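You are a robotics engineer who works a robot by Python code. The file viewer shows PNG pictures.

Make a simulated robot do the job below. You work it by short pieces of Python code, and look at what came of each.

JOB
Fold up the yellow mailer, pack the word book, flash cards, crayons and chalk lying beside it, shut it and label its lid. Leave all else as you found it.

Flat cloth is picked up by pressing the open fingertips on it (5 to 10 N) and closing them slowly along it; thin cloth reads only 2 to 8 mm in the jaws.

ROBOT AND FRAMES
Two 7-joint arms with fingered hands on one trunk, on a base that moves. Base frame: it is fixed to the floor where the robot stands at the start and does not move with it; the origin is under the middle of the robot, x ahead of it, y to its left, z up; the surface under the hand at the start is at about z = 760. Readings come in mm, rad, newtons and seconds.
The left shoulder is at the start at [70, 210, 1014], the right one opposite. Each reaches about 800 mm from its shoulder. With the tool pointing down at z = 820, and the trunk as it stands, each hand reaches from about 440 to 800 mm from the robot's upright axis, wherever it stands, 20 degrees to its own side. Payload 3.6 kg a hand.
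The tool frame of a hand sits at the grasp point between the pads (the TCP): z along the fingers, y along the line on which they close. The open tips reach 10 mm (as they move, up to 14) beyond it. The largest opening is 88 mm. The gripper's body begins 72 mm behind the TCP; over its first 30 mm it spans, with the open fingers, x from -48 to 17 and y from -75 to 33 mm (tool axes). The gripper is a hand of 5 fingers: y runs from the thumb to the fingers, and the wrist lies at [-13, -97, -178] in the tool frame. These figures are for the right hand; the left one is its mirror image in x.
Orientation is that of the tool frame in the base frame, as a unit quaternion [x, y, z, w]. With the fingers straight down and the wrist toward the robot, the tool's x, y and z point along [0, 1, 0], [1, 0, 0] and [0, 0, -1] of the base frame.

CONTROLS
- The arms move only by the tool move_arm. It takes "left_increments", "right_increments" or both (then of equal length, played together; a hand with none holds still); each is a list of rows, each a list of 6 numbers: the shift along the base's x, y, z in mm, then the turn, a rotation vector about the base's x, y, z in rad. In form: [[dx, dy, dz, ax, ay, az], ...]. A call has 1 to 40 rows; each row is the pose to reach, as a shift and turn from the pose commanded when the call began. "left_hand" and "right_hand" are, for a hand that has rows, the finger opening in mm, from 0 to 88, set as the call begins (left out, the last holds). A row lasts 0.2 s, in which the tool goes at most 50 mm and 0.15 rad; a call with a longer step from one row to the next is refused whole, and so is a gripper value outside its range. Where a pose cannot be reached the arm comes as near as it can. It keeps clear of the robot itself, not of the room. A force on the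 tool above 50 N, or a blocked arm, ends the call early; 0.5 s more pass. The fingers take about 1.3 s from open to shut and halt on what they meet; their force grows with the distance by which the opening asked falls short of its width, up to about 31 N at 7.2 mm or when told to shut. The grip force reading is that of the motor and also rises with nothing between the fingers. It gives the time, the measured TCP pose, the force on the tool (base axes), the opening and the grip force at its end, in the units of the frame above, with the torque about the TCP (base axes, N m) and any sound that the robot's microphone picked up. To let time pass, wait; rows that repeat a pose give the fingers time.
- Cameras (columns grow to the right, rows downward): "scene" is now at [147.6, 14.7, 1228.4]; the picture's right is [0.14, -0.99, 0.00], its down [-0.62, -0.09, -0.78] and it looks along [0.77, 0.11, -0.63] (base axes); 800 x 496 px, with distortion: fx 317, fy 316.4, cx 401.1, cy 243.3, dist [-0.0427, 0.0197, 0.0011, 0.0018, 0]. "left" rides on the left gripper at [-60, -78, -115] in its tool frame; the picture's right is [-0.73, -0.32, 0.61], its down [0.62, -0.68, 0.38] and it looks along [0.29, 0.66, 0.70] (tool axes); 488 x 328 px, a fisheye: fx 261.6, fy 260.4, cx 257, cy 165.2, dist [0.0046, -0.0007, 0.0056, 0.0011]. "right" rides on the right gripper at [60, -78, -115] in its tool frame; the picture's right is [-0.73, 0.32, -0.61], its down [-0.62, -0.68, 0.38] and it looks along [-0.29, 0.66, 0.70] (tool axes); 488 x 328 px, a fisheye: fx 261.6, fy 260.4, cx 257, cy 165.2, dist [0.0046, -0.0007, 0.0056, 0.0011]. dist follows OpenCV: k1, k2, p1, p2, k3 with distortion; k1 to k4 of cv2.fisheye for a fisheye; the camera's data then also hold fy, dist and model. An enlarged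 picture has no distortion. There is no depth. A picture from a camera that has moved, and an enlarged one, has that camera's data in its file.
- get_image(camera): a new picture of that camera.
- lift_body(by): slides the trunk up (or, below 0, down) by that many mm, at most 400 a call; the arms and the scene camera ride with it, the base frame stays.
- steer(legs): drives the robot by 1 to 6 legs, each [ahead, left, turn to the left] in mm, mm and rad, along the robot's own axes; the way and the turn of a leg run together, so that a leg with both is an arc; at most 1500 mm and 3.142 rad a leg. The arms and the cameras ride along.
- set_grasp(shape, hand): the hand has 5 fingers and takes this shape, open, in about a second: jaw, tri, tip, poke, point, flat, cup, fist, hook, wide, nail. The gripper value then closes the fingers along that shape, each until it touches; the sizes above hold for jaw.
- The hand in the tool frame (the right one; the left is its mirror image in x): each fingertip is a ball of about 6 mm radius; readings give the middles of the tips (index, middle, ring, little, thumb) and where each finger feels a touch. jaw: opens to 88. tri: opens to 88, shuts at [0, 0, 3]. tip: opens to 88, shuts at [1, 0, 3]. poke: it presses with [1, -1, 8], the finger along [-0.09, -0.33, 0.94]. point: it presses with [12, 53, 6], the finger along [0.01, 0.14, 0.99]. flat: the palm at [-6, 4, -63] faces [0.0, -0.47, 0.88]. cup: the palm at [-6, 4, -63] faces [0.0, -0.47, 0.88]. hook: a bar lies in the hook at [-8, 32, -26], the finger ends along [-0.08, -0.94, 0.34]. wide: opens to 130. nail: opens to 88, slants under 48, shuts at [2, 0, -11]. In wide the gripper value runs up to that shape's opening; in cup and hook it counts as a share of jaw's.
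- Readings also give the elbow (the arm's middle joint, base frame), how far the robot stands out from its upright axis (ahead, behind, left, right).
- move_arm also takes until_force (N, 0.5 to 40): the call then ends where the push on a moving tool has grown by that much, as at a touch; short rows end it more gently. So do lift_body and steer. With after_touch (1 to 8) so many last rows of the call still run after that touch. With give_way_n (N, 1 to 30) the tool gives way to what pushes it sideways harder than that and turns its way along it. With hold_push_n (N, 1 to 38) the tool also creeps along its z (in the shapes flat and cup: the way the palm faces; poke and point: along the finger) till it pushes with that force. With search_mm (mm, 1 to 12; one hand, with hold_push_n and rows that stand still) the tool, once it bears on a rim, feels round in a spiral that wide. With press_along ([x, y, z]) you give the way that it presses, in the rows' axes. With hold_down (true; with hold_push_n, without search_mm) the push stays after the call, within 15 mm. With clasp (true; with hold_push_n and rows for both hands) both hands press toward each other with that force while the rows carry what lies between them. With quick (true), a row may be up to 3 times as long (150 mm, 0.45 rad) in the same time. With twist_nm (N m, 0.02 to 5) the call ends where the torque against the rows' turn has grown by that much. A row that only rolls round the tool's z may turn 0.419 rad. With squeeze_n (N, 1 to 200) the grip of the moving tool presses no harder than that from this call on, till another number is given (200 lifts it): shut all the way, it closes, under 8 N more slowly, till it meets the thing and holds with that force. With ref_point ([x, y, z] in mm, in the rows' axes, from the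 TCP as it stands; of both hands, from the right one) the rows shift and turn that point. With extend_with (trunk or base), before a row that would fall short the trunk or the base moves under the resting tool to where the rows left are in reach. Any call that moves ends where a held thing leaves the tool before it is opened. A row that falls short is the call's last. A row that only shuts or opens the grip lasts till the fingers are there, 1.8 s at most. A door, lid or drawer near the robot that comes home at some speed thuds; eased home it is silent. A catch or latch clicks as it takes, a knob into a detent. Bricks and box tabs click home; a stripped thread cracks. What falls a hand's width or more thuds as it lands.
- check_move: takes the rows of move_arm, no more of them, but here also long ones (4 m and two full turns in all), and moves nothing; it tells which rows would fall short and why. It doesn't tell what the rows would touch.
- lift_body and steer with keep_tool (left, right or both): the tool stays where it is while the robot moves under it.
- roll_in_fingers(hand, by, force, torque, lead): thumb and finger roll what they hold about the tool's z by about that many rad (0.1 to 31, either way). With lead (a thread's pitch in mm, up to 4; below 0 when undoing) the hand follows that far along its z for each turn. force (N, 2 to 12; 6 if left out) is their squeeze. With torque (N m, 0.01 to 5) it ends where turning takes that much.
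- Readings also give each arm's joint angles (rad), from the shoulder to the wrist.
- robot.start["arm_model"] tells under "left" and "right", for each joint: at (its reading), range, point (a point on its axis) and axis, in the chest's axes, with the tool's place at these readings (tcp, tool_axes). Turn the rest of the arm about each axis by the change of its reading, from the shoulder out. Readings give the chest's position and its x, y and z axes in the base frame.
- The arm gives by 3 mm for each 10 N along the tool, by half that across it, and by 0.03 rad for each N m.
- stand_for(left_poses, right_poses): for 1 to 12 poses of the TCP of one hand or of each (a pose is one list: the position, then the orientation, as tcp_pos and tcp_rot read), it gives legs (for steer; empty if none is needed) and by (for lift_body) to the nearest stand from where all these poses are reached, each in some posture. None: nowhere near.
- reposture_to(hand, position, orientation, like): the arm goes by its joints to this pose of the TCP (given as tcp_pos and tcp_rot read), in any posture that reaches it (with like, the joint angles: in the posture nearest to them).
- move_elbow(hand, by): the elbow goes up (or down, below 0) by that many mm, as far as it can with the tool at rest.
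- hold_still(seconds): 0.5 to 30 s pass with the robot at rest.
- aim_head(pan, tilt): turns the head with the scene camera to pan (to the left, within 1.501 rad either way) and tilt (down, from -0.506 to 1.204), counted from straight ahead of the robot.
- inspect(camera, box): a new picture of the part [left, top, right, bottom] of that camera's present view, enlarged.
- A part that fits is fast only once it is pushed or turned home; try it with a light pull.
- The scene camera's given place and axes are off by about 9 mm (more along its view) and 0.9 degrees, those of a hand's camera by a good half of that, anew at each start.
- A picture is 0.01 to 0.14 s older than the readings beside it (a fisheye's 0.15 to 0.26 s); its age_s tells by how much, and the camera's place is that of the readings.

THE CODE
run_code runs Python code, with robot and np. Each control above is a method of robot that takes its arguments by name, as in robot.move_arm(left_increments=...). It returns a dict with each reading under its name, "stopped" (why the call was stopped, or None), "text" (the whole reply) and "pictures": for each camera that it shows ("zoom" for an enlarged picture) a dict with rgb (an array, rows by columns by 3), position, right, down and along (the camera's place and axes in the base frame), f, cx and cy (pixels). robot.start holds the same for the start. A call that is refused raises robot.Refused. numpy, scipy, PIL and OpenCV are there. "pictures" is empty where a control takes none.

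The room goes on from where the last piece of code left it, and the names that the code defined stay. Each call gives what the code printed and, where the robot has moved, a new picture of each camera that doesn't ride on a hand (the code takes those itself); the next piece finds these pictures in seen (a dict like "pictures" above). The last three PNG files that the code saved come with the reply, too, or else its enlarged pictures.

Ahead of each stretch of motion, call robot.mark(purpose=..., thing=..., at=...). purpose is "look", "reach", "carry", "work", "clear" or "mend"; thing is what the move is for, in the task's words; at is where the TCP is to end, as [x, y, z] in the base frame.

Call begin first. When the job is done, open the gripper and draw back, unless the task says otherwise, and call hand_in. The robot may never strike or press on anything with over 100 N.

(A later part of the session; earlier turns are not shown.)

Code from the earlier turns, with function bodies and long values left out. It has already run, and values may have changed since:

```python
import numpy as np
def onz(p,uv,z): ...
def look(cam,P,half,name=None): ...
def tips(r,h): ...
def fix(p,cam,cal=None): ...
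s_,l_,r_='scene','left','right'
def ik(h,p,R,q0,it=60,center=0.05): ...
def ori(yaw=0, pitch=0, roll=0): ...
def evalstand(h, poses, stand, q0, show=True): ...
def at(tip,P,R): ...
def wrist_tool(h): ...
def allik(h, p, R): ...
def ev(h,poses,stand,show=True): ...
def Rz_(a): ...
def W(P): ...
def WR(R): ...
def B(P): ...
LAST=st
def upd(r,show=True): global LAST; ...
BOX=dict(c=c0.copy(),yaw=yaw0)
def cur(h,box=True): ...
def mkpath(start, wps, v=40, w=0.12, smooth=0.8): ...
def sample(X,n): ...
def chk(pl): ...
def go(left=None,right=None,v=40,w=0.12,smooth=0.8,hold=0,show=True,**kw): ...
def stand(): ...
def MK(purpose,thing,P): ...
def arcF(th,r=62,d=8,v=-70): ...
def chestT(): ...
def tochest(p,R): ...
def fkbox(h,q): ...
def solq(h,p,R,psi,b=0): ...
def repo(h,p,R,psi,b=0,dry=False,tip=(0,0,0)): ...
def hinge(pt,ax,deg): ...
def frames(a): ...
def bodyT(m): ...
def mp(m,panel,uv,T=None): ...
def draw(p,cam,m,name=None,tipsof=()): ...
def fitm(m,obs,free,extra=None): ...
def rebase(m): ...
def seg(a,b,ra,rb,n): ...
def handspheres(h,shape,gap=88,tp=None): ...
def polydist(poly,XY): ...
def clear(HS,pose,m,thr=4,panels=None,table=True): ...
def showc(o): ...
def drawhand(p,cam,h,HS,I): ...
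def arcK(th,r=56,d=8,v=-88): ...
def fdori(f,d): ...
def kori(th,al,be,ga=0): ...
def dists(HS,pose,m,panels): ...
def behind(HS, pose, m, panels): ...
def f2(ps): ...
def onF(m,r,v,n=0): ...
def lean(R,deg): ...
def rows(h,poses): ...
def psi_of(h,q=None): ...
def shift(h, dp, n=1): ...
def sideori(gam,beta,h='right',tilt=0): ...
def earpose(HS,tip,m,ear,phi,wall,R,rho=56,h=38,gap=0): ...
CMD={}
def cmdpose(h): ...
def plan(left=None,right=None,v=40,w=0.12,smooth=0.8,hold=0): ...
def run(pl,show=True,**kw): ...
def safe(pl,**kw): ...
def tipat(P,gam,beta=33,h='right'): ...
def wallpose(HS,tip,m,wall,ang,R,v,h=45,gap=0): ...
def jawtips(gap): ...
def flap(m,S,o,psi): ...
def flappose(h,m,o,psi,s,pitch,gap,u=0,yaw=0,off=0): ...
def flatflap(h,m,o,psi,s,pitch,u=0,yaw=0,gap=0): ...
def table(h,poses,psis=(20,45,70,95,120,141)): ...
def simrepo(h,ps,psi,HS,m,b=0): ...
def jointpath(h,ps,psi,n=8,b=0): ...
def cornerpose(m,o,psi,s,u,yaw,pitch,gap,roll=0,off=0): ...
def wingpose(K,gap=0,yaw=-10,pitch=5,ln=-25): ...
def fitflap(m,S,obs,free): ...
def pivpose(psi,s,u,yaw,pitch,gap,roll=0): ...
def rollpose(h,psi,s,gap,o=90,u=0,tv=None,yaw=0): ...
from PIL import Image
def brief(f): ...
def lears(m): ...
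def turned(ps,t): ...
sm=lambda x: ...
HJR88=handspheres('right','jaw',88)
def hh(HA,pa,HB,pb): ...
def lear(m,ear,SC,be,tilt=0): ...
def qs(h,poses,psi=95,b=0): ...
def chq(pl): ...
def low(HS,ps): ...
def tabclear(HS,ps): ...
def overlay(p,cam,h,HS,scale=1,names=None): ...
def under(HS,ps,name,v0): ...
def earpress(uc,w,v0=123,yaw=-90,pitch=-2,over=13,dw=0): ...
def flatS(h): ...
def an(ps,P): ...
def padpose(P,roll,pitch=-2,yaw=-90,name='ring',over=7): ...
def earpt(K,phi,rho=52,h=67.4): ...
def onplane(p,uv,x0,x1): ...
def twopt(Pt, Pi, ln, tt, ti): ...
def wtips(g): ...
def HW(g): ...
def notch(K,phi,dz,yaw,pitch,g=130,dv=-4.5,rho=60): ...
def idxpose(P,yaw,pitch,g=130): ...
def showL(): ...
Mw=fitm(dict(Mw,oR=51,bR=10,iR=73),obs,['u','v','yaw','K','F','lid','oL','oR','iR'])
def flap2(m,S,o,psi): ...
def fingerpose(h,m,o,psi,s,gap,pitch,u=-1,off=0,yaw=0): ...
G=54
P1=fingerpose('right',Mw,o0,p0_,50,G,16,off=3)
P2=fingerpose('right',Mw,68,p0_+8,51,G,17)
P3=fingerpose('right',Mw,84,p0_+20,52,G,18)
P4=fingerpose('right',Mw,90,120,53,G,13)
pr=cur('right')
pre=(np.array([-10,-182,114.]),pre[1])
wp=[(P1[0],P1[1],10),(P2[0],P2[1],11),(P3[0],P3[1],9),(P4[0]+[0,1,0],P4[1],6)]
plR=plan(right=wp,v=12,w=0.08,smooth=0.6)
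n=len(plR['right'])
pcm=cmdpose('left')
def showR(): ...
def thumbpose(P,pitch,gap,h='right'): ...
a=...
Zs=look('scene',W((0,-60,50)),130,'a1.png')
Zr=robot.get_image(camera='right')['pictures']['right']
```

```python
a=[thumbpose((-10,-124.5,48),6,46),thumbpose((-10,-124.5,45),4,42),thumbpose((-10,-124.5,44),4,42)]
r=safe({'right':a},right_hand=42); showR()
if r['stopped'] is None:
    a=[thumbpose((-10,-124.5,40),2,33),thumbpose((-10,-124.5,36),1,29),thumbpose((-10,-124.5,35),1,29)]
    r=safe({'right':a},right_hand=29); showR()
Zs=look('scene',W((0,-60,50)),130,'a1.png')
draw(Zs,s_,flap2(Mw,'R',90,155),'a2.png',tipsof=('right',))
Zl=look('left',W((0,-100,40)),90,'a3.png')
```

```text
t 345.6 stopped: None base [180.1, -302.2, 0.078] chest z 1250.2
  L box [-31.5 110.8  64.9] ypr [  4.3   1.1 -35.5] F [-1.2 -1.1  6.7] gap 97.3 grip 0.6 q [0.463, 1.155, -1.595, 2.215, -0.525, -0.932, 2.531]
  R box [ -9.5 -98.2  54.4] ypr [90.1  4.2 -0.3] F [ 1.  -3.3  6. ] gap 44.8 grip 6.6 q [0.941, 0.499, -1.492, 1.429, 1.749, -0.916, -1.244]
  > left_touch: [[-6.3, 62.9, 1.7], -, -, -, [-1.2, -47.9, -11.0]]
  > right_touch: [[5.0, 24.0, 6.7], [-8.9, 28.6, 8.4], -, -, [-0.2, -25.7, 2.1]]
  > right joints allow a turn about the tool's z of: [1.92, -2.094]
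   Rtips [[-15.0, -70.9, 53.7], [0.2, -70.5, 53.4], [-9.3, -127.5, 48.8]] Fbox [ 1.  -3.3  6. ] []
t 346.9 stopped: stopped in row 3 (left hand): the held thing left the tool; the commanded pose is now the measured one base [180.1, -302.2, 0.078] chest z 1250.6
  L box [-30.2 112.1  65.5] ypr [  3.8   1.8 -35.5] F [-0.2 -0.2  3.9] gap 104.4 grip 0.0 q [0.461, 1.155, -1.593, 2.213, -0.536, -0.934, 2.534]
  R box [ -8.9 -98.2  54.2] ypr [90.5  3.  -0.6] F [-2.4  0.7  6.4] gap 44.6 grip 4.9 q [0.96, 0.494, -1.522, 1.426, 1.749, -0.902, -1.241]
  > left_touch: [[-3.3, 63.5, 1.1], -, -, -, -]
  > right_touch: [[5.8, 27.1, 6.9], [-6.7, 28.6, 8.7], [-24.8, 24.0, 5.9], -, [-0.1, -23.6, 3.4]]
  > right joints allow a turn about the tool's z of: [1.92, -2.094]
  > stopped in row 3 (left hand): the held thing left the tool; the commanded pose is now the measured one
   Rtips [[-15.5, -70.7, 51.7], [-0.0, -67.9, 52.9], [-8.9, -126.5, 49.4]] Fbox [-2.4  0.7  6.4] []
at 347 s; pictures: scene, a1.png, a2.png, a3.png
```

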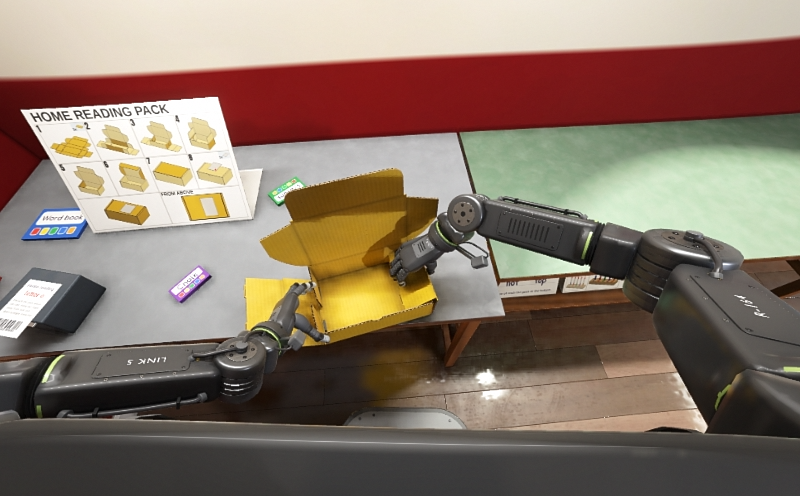

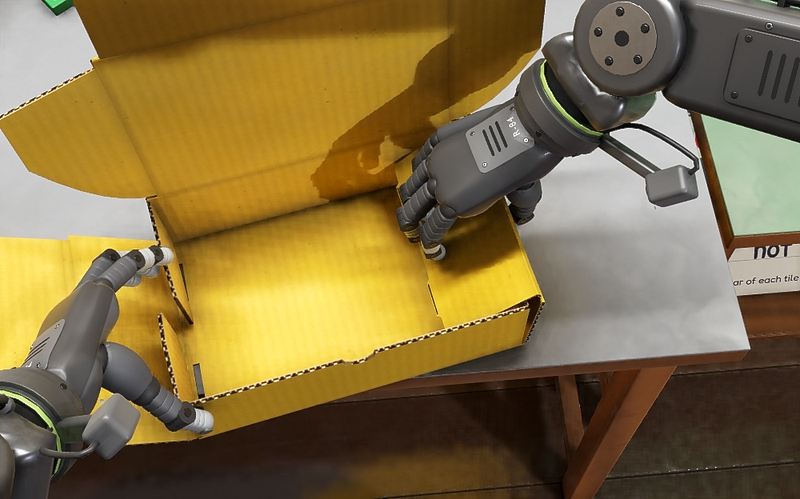

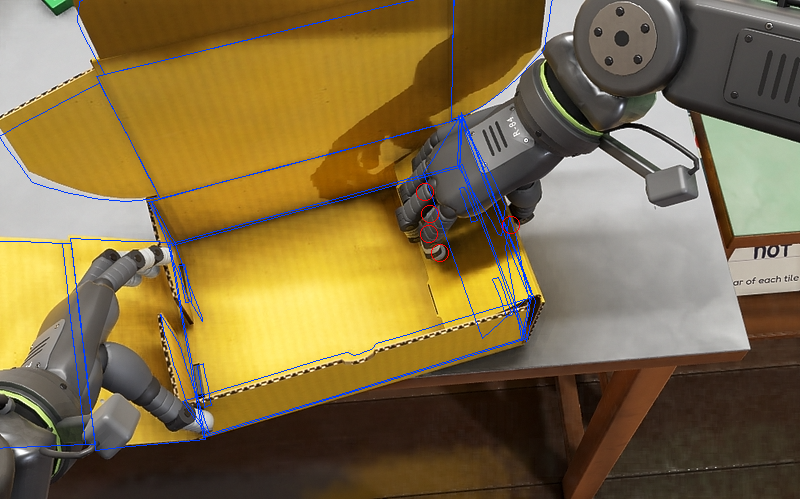

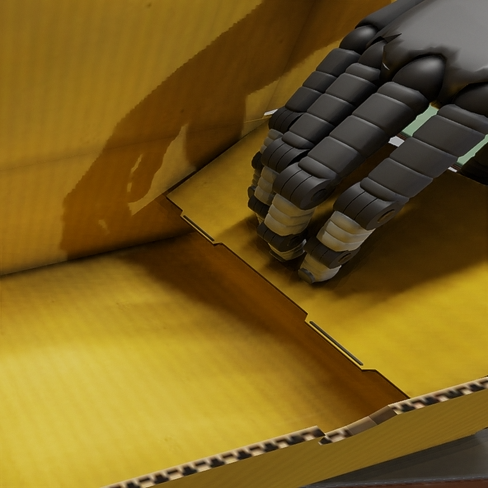

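```python
Zc=look('scene',W((-72,-115,70)),28,'a1.png')
Zd=look('right',W((-72,-116,70)),26,'a2.png')
Ze=look('scene',W((72,-112,72)),30,'a3.png')
print(np.round(B(np.array(fix(Zd,r_)['position']))))
```

```text
[ -73. -189.  167.]
at 347 s; pictures: a1.png, a2.png, a3.png
```

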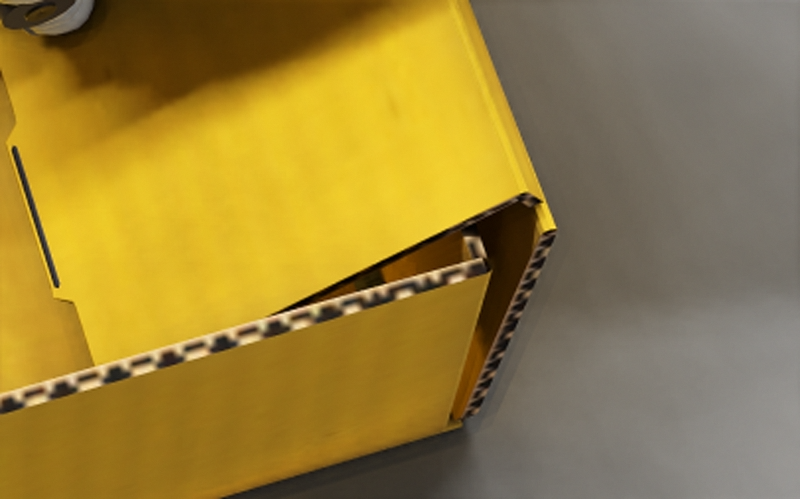

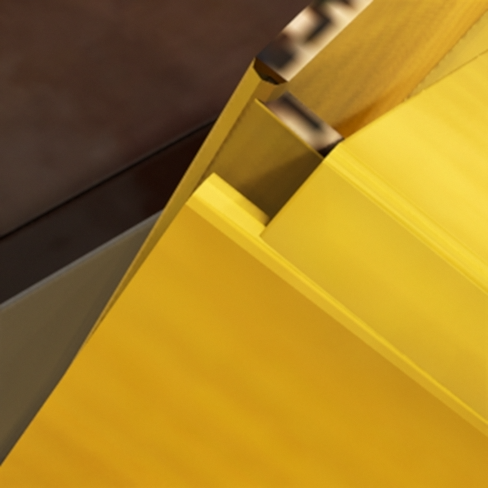

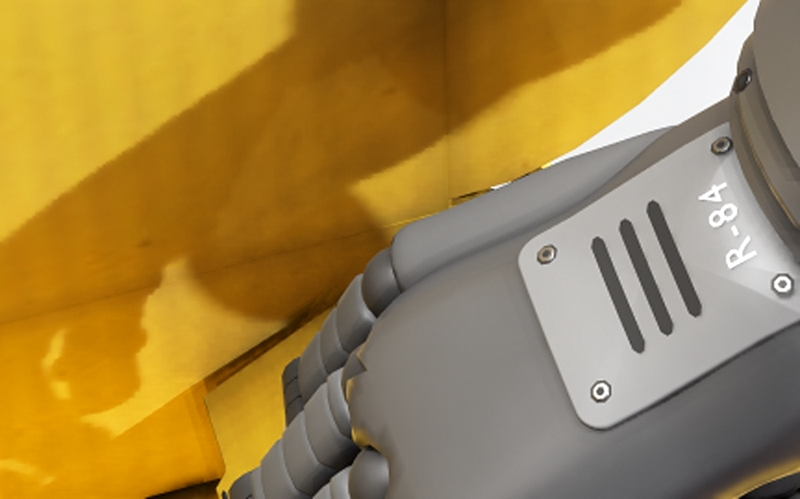

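```python
CMD['right']=None; CMD['left']=None
pl0=cur('left'); print(np.round(B(tips(LAST,'left')),1)[[0,1,4]].tolist())
a=[thumbpose((-10,-127,55),5,46),thumbpose((-10,-125,61),4,46),thumbpose((-10,-122.5,63),2,46),thumbpose((-10,-122,63),-2,46),thumbpose((-10,-122,63),-5,46)]
MK('mend','mailer right outer wall',a[-1][0])
r=safe({'right':a,'left':[(pl0[0]+[0,0,-1.5],pl0[1])]*len(a)},right_hand=47); showR(); showL()
Zc=look('scene',W((-72,-115,70)),28,'a1.png')
Zs=look('scene',W((0,0,50)),170,'a2.png')
```

```text
[[28.5, 112.6, 73.0], [27.0, 125.5, 61.8], [-88.3, 108.0, 67.0]]
t 348.8 stopped: None base [180.1, -302.2, 0.078] chest z 1251.1
  L box [-31.4 110.5  63.9] ypr [  4.3   1.2 -35.4] F [-0.4  2.   2.6] gap 100.7 grip 0.0 q [0.457, 1.15, -1.595, 2.21, -0.536, -0.935, 2.534]
  R box [ -7.4 -95.7  63. ] ypr [89.7 -5.4  0. ] F [-0.3 -3.7  0.1] gap 45.4 grip 3.3 q [1.045, 0.464, -1.602, 1.504, 1.576, -0.927, -0.99]
  > left_touch: [[-1.2, 57.5, -2.5], [7.4, 63.3, 3.9], -, -, [0.8, -48.8, -16.2]]
  > right_touch: [[7.4, 25.5, 9.0], [-8.2, 28.5, 9.6], -, -, [1.1, -25.7, 1.9]]
  > left joints allow a turn about the tool's z of: [1.047, -1.222]
  > right joints allow a turn about the tool's z of: [1.571, -1.571]
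   Rtips [[-12.6, -69.0, 57.9], [1.9, -67.1, 57.0], [-8.8, -127.1, 62.9]] Fbox [-0.3 -3.7  0.1] []
   tips [[24.8, 112.9, 69.2], [28.0, 125.5, 61.2], [-90.5, 108.0, 65.6]] Fbox [-0.4  2.   2.6] tool [[-4.6, 56.2, -2.1], [0.5, -59.1, -3.7]]
at 349 s; pictures: scene, a1.png, a2.png
```

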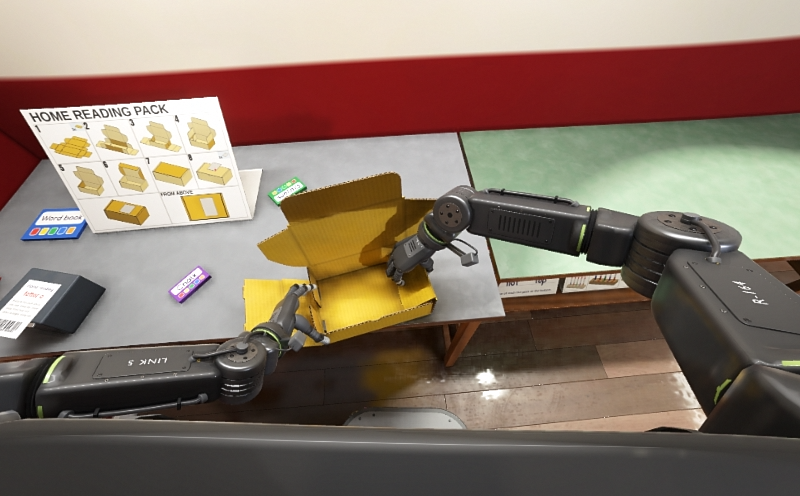

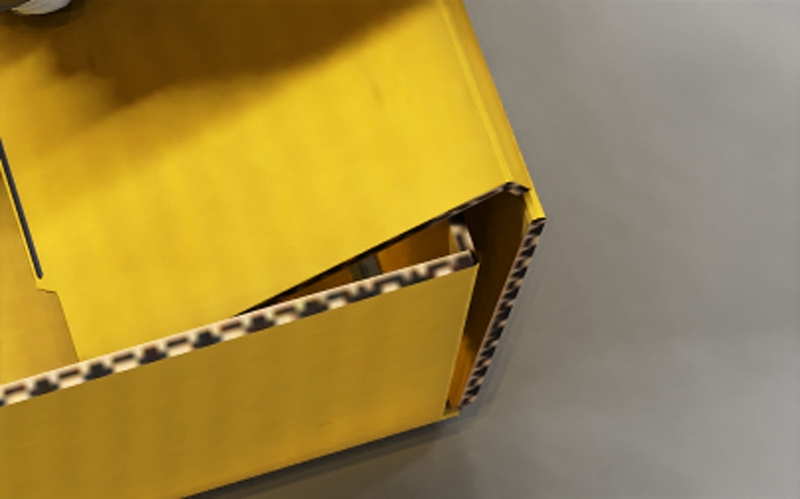

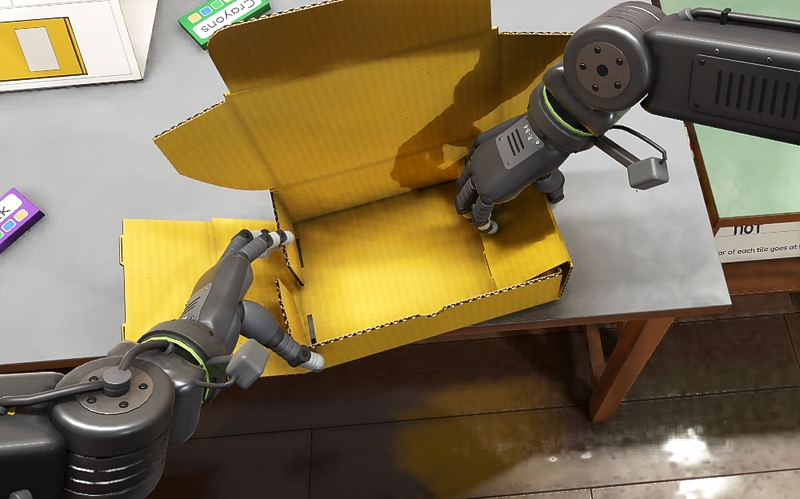

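```python
Zd=look('right',W((-72,-116,70)),26)
Image.fromarray(Zd['rgb']).resize((976,976),Image.LANCZOS).save('a2.png')
Ze=look('right',W((72,-116,70)),40)
Image.fromarray(Ze['rgb']).resize((976,976),Image.LANCZOS).save('a3.png')
Zl=look('left',W((0,-105,40)),95)
Image.fromarray(Zl['rgb']).resize((976,976),Image.LANCZOS).save('a1.png')
```

```text
at 349 s; pictures: a2.png, a3.png, a1.png
```

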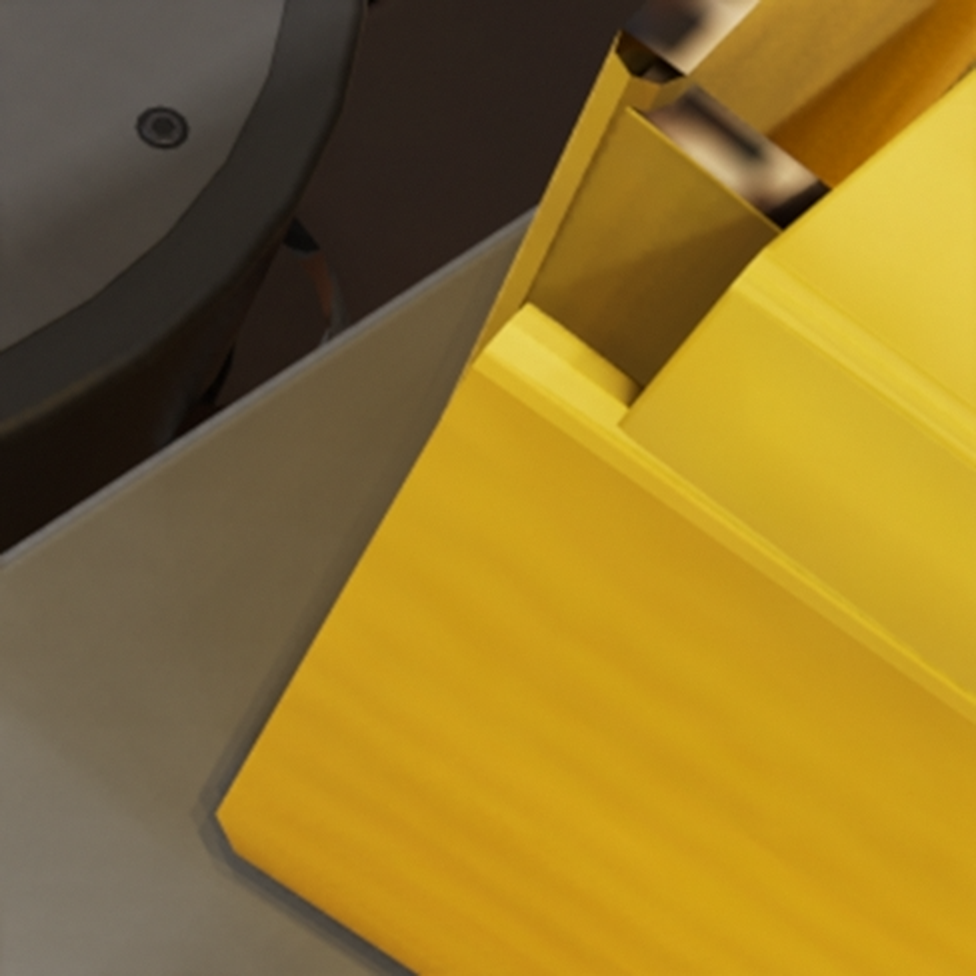

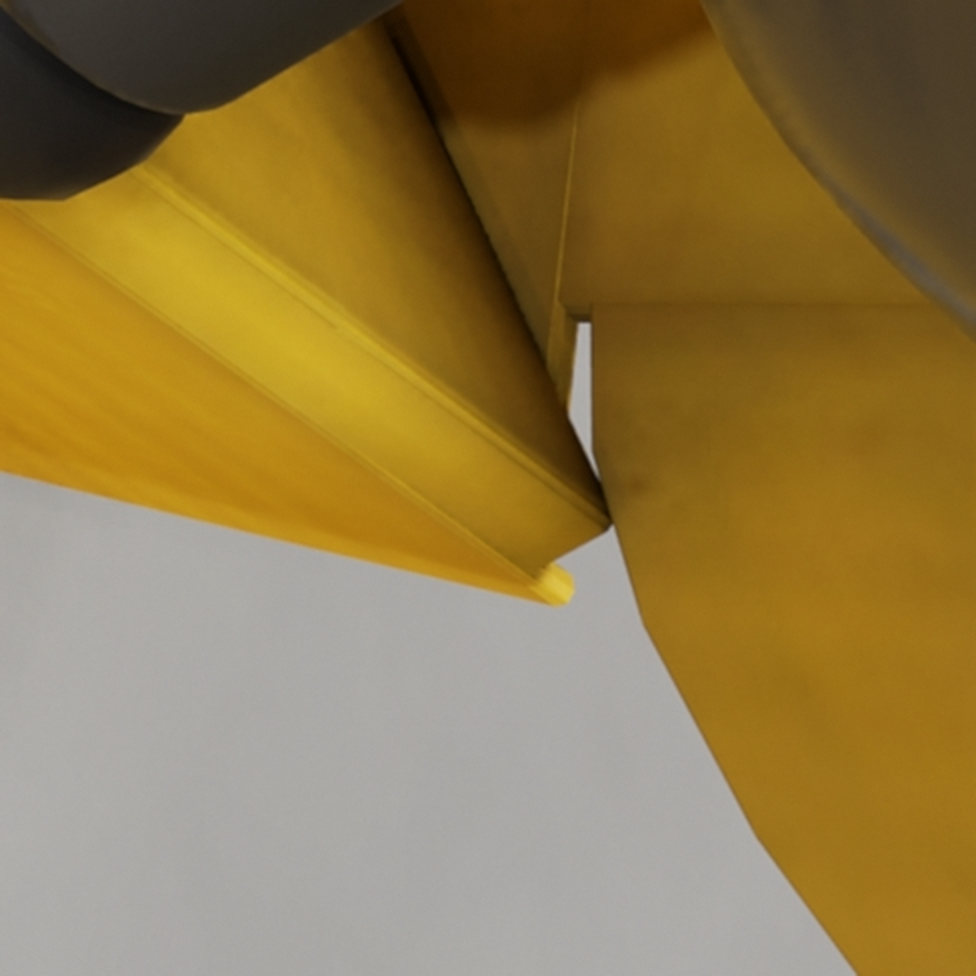

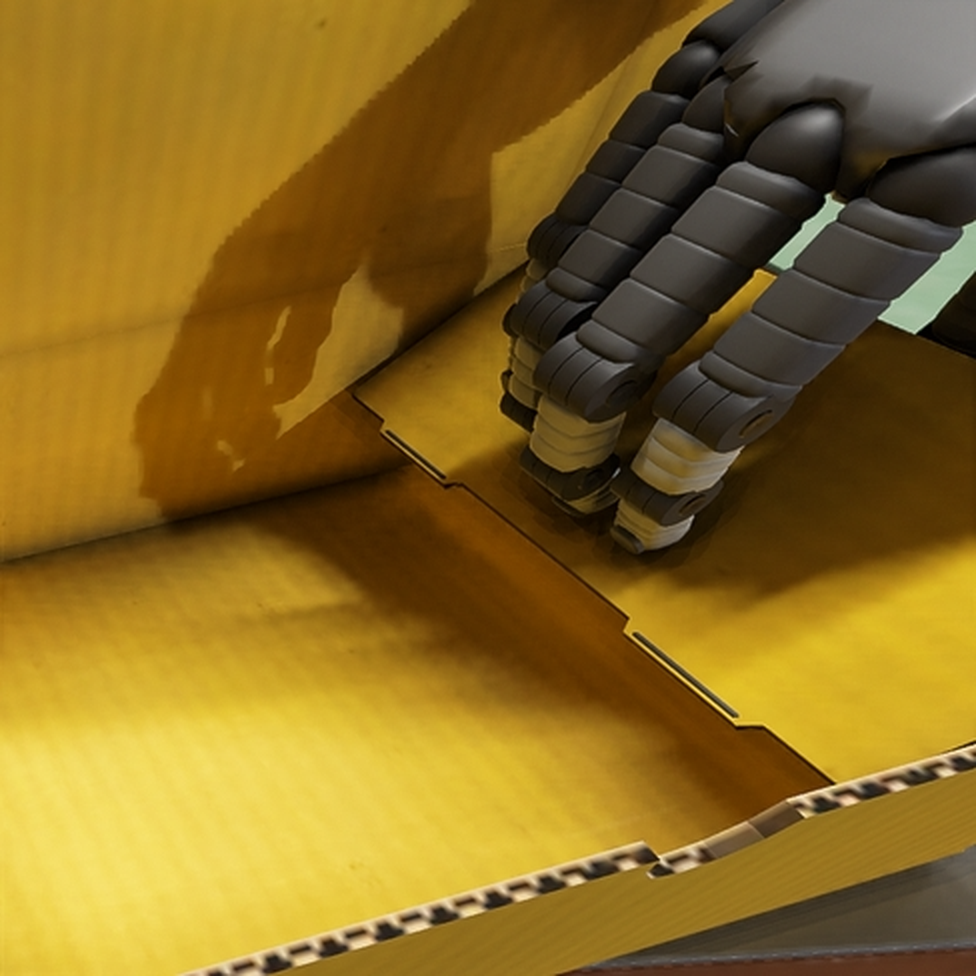

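```python
p=fix(Ze,r_); o=B(np.array(p['position']))
def onu(p,uv,u0):
    o=B(np.array(p['position'])); d=B(onz(p,uv,800.)).ravel()-o; return np.round(o+d*(u0-o[0])/d[0],1)
print('ridge',onu(p,(610/2,525/2),74),'wing edge',onu(p,(597/2,470/2),75),onu(p,(643/2,625/2),75),'lid corner',onu(p,(593/2,304/2),75))
plc=cmdpose('left')
a=[thumbpose((-10,-127,64),0,46),thumbpose((-10,-128,64),3,46),thumbpose((-10,-128,64),3,46),thumbpose((-10,-125,64),2,46),thumbpose((-10,-122.5,63),0,46),thumbpose((-10,-122,63),-3,46),thumbpose((-10,-122,63),-5,46)]
lft=[(plc[0]+[1.0,0,0],plc[1])]+[(plc[0]+[2.0,0,-0.5],plc[1])]*(len(a)-1)
r=safe({'right':a,'left':lft},left_hand=109); showR(); showL()
Zc=look('scene',W((-72,-115,70)),28,'a1.png')
Zs=look('scene',W((0,0,50)),170,'a2.png')
Ze=look('right',W((72,-116,70)),40); Image.fromarray(Ze['rgb']).resize((732,732),Image.LANCZOS).save('a3.png')
```

```text
ridge [  74.  -117.8   83.7] wing edge [  75.  -113.9   81.4] [  75.  -123.5   86.2] lid corner [  75.  -102.    79.5]
t 350.9 stopped: None base [180.1, -302.2, 0.078] chest z 1251.2
  L box [-29.2 112.   63.2] ypr [  4.5   0.9 -35.5] F [-0.9  0.6  3.2] gap 108.9 grip 4.5 q [0.461, 1.155, -1.593, 2.206, -0.527, -0.923, 2.534]
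  R box [ -8.1 -92.1  63.7] ypr [89.8 -5.5  0.1] F [-0.6  0.1  1.5] gap 46.1 grip 1.0 q [1.056, 0.459, -1.616, 1.504, 1.581, -0.92, -0.983]
  > left_touch: [[-0.5, 59.6, -4.4], [5.8, 64.4, 2.0], -, -, [2.2, -48.1, -16.7]]
  > right_touch: [-, [-5.7, 27.8, 10.5], -, -, [-0.2, -25.1, 1.6]]
  > left joints allow a turn about the tool's z of: [1.047, -1.222]
  > right joints allow a turn about the tool's z of: [1.571, -1.571]
   Rtips [[-13.5, -63.3, 57.6], [1.0, -63.5, 57.6], [-8.4, -123.4, 63.6]] Fbox [-0.6  0.1  1.5] []
   tips [[27.9, 114.2, 69.6], [30.6, 128.1, 61.5], [-85.2, 107.7, 64.3]] Fbox [-0.9  0.6  3.2] tool [[-5.6, 57.2, -3.0], [-0.6, -56.1, -1.8]]
at 351 s; pictures: scene, a1.png, a2.png, a3.png
```

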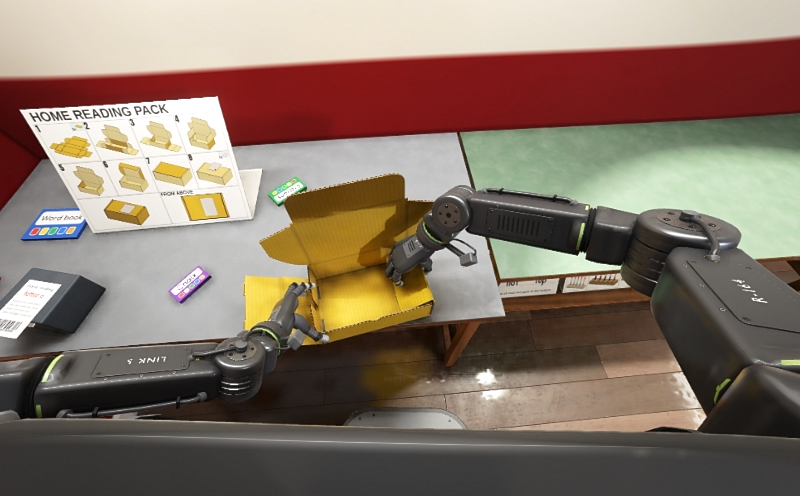

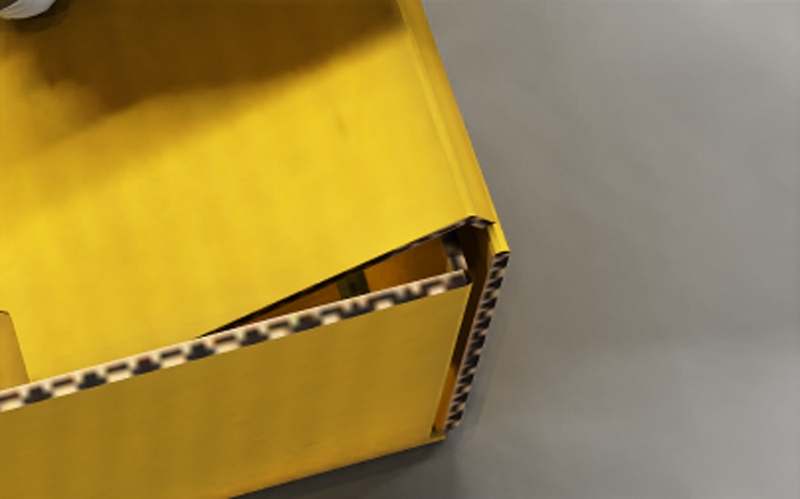

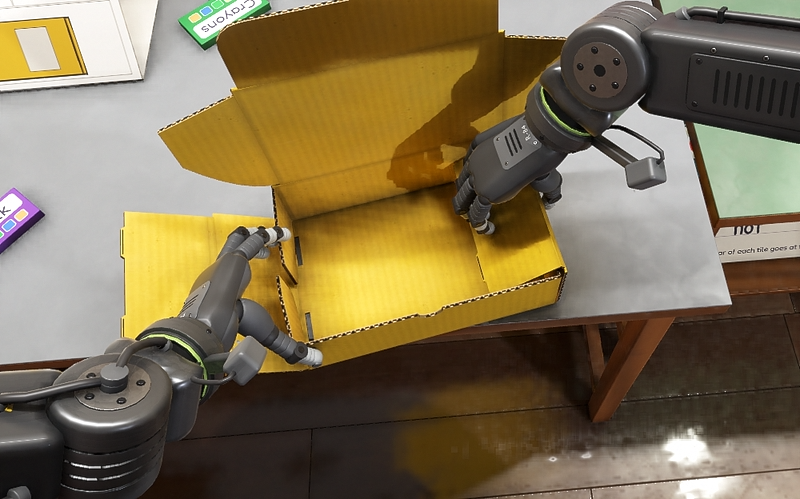

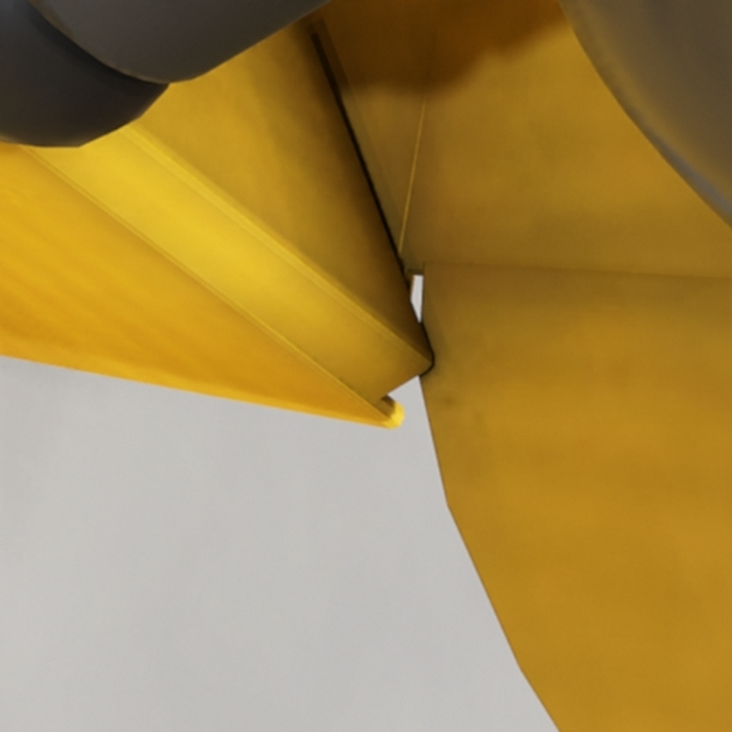

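```python
a=[thumbpose((-9,-122.5,61),-9,40),thumbpose((-9,-122.5,58.5),-12,35),thumbpose((-9,-122.5,58),-13,35),thumbpose((-9,-122.5,58),-13,35)]
MK('work','mailer right inner wall',(-9,-114,38))
r=safe({'right':a},right_hand=34,squeeze_n=11); showR(); showL()
Zc=look('scene',W((-72,-115,70)),28,'a1.png')
Zs=look('scene',W((0,0,50)),170,'a2.png')
```

```text
t 352.3 stopped: stopped in row 4 (left hand): the held thing left the tool; the commanded pose is now the measured one base [180.1, -302.2, 0.078] chest z 1251.1
  L box [-29.2 111.6  62.8] ypr [  4.4   1.  -35.4] F [-0.5  0.5  1.3] gap 109.9 grip 0.1 q [0.459, 1.154, -1.593, 2.204, -0.529, -0.925, 2.536]
  R box [ -9.5 -98.8  59.7] ypr [ 89.7 -12.8  -0.1] F [-0.5 -1.5  0.7] gap 26.3 grip 5.7 q [1.096, 0.429, -1.676, 1.524, 1.461, -0.958, -0.848]
  > left_touch: [[-2.7, 60.8, -5.9], [6.9, 65.3, 1.7], -, -, -]
  > right_touch: [[6.1, 13.4, 6.6], [-7.3, 17.4, 8.8], -, -, [-0.9, -12.9, 0.6]]
  > right joints allow a turn about the tool's z of: [1.571, -1.396]
  > stopped in row 4 (left hand): the held thing left the tool; the commanded pose is now the measured one
   Rtips [[-14.0, -81.1, 52.8], [-1.2, -81.8, 52.7], [-10.1, -116.8, 61.5]] Fbox [-0.5 -1.5  0.7] []
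   tips [[31.4, 114.3, 70.5], [31.9, 126.9, 60.9], [-89.8, 109.7, 63.9]] Fbox [-0.5  0.5  1.3] tool [[-6.1, 60.7, -4.1], [1.6, -60.5, -3.6]]
at 352 s; pictures: scene, a1.png, a2.png
```

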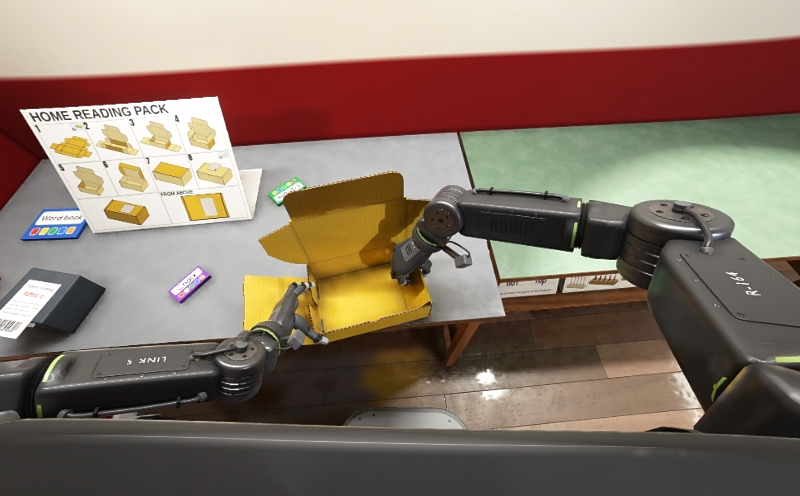

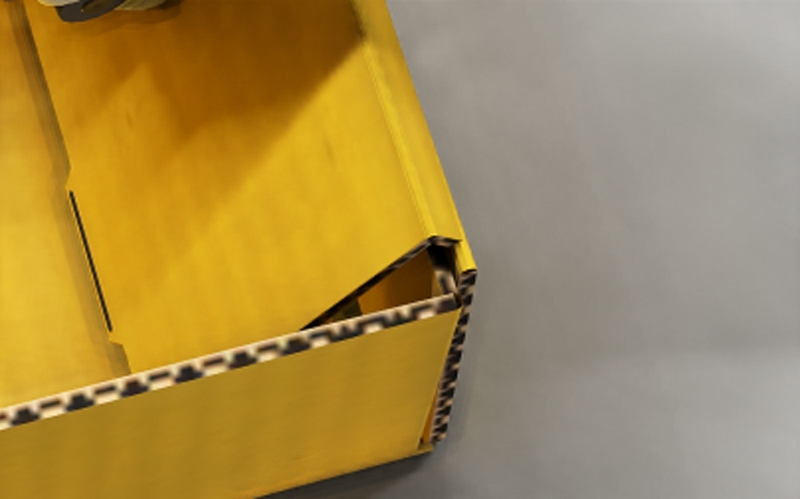

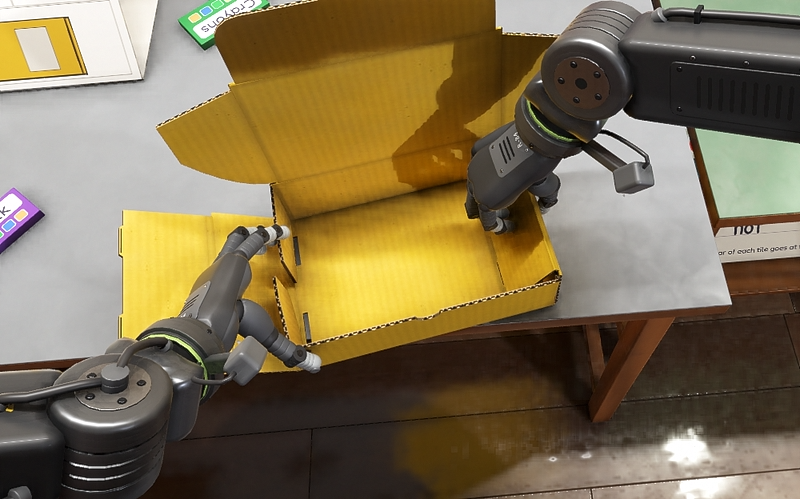

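```python
CMD['right']=None; CMD['left']=None
a=[thumbpose((-9,-122,54),-13,24),thumbpose((-9,-121.5,50),-13,19),thumbpose((-9,-121.5,48),-13,19)]
r=safe({'right':a},right_hand=21,squeeze_n=7.5); showR(); showL()
if r['stopped'] is None:
    a=[thumbpose((-9,-121.5,44),-11,12),thumbpose((-9,-121.5,41),-9,8),thumbpose((-9,-121.5,40),-8,8),thumbpose((-9,-121.5,40),-8,8)]
    r=safe({'right':a},right_hand=0,squeeze_n=14); showR(); showL()
Zc=look('scene',W((-72,-115,70)),28,'a1.png')
Zs=look('scene',W((0,0,50)),170,'a2.png')
Zl=look('left',W((0,-105,30)),95); Image.fromarray(Zl['rgb']).resize((876,876),Image.LANCZOS).save('a3.png')
```

```text
t 353.7 stopped: None base [180.1, -302.1, 0.078] chest z 1251.7
  L box [-28.9 112.1  63.1] ypr [  4.3   1.1 -35.3] F [0.8 0.5 1.5] gap 108.7 grip 0.1 q [0.459, 1.154, -1.593, 2.204, -0.531, -0.927, 2.534]
  R box [  -9.2 -105.3   47.4] ypr [ 89.8 -12.9  -0.1] F [-1.3  0.8  2.7] gap 18.8 grip 0.5 q [1.077, 0.429, -1.676, 1.491, 1.466, -0.944, -0.887]
  > left_touch: [[-2.1, 60.8, -5.3], [6.7, 64.3, 3.2], -, -, [3.3, -49.5, -16.7]]
  > right_touch: [[4.5, 10.5, 5.0], -, -, -, -]
  > right joints allow a turn about the tool's z of: [1.571, -1.396]
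   Rtips [[-13.7, -92.6, 41.2], [-0.3, -92.1, 41.4], [-8.8, -119.6, 48.8]] Fbox [-1.3  0.8  2.7] []
   tips [[29.8, 115.0, 71.6], [30.6, 127.7, 60.6], [-90.3, 109.8, 66.7]] Fbox [0.8 0.5 1.5] tool [[-6.2, 58.9, -4.9], [-0.2, -61.3, -5.5]]
t 355.2 stopped: None base [180.1, -302.2, 0.078] chest z 1251.2
  L box [-29.  112.3  63. ] ypr [  4.4   1.  -35.3] F [0.5 0.4 2.4] gap 109.9 grip 0.0 q [0.461, 1.152, -1.593, 2.203, -0.529, -0.925, 2.534]
  R box [  -8.9 -109.5   43.1] ypr [89.9 -8.  -0. ] F [0.4 2.  8.1] gap 12.7 grip 14.1 q [1.031, 0.461, -1.627, 1.452, 1.562, -0.918, -1.025]
  > left_touch: [[-2.7, 61.9, -5.3], [6.9, 63.5, 2.4], -, -, [4.2, -50.3, -18.8]]
  > right_touch: [[5.0, 6.8, 3.5], [-9.1, 6.2, 3.6], [-22.5, 5.7, -0.5], -, [0.1, -4.1, 0.3]]
  > right joints allow a turn about the tool's z of: [1.745, -1.396]
   Rtips [[-13.3, -99.8, 39.3], [-0.3, -98.4, 39.4], [-8.1, -116.9, 43.3]] Fbox [0.4 2.  8.1] []
   tips [[29.8, 115.3, 71.5], [30.5, 128.0, 60.5], [-90.3, 110.0, 66.7]] Fbox [0.5 0.4 2.4] tool [[-6.2, 58.9, -4.9], [-0.2, -61.3, -5.5]]
at 355 s; pictures: scene, a1.png, a2.png, a3.png
```

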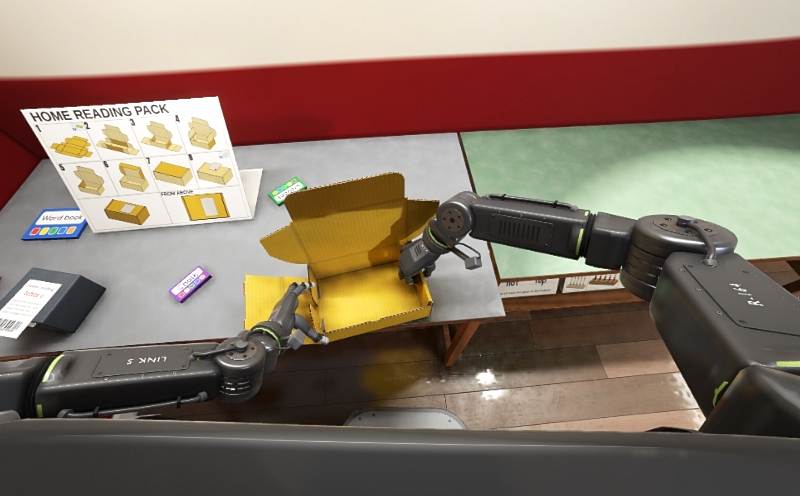

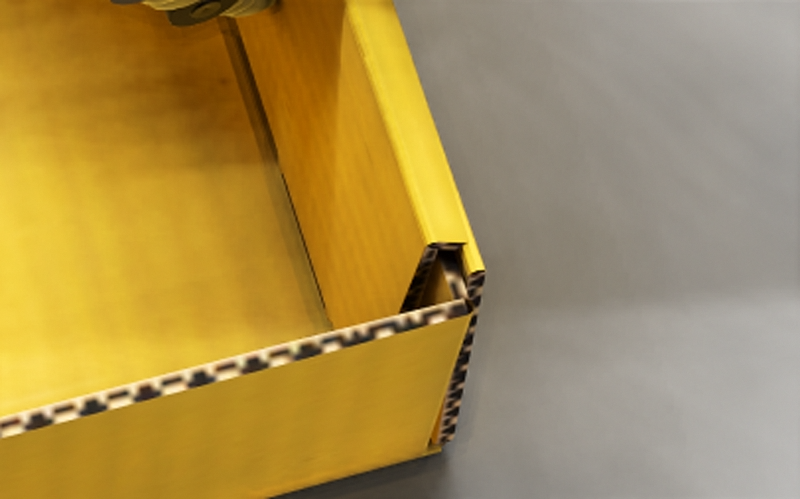

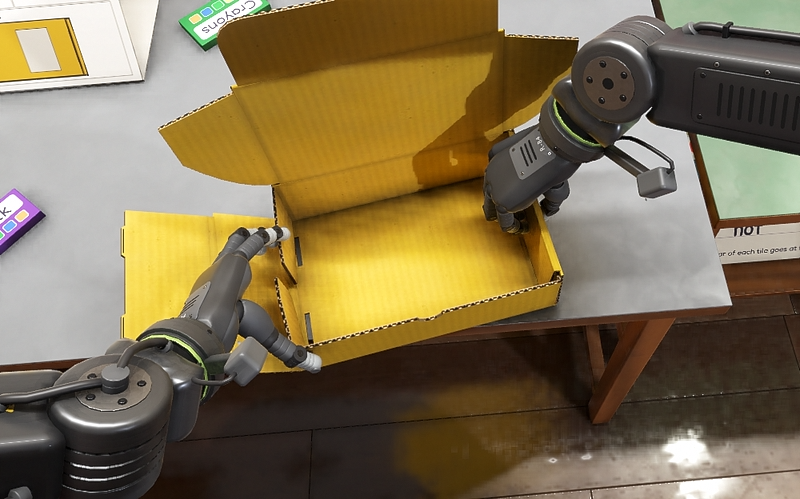

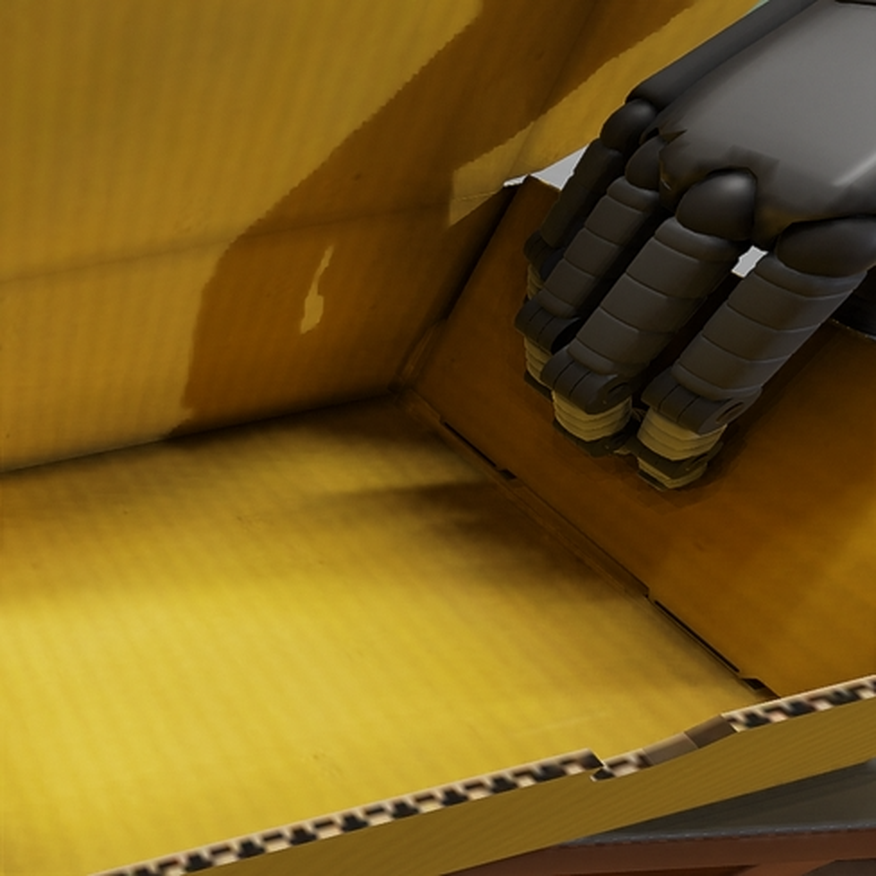

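```python
pc=cur('right')
a=[(pc[0]+[0,-1,0.5],pc[1])]*4
r=safe({'right':a},right_hand=0,squeeze_n=28); showR(); showL()
print(r['text'][-400:])
Zc=look('scene',W((-72,-115,70)),28,'a1.png')
Zl=look('left',W((0,-108,10)),70); Image.fromarray(Zl['rgb']).resize((876,876),Image.LANCZOS).save('a3.png')
```

```text
t 356.2 stopped: None base [180.1, -302.2, 0.078] chest z 1250.8
  L box [-29.  112.   63.1] ypr [  4.4   1.  -35.3] F [-0.3  0.7  1.8] gap 109.7 grip 0.1 q [0.461, 1.154, -1.593, 2.204, -0.529, -0.927, 2.532]
  R box [  -9.8 -110.7   43. ] ypr [90.  -7.9  0.2] F [0.1 1.5 3. ] gap 8.8 grip 27.7 q [1.033, 0.466, -1.627, 1.459, 1.56, -0.92, -1.023]
  > left_mean force: [0.02, 0.08, 1.96]
  > left_touch: [[-2.0, 62.2, -5.1], [7.1, 63.7, 2.6], -, -, [4.0, -49.6, -17.1]]
  > right_mean force: [0.18, 1.87, 3.46]
  > right_touch: [[5.0, 7.1, 2.8], [-10.9, 6.5, 2.8], [-23.6, 4.6, -0.4], -, [0.5, -3.2, 0.8]]
  > right joints allow a turn about the tool's z of: [1.745, -1.571]
   Rtips [[-13.8, -100.9, 38.4], [-0.0, -101.1, 39.9], [-9.9, -118.2, 43.0]] Fbox [0.1 1.5 3. ] []
   tips [[29.8, 114.9, 71.6], [30.5, 127.7, 60.6], [-90.4, 109.7, 66.8]] Fbox [-0.3  0.7  1.8] tool [[-6.2, 58.9, -4.9], [-0.2, -61.3, -5.5]]
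-1.023]
right_elbow: [520.1, -598.5, 1104.1]
right joints allow a turn about the tool's z of: [1.745, -1.571]
trunk travel left (down, up): [-787.0, 153.0]
robot x, y, heading: [180.1, -302.2, 0.078]
stands out: [522.0, 267.0, 544.0, 388.0]
chest position: [183.2, -302.8, 1250.8]
chest axes: [[0.9967, 0.0809, -0.0017], [-0.0809, 0.9967, -0.0009], [0.0017, 0.0011, 1.0]]
head pan, tilt: [0.002, 1.0]
at 356 s; pictures: scene, a1.png, a3.png
```

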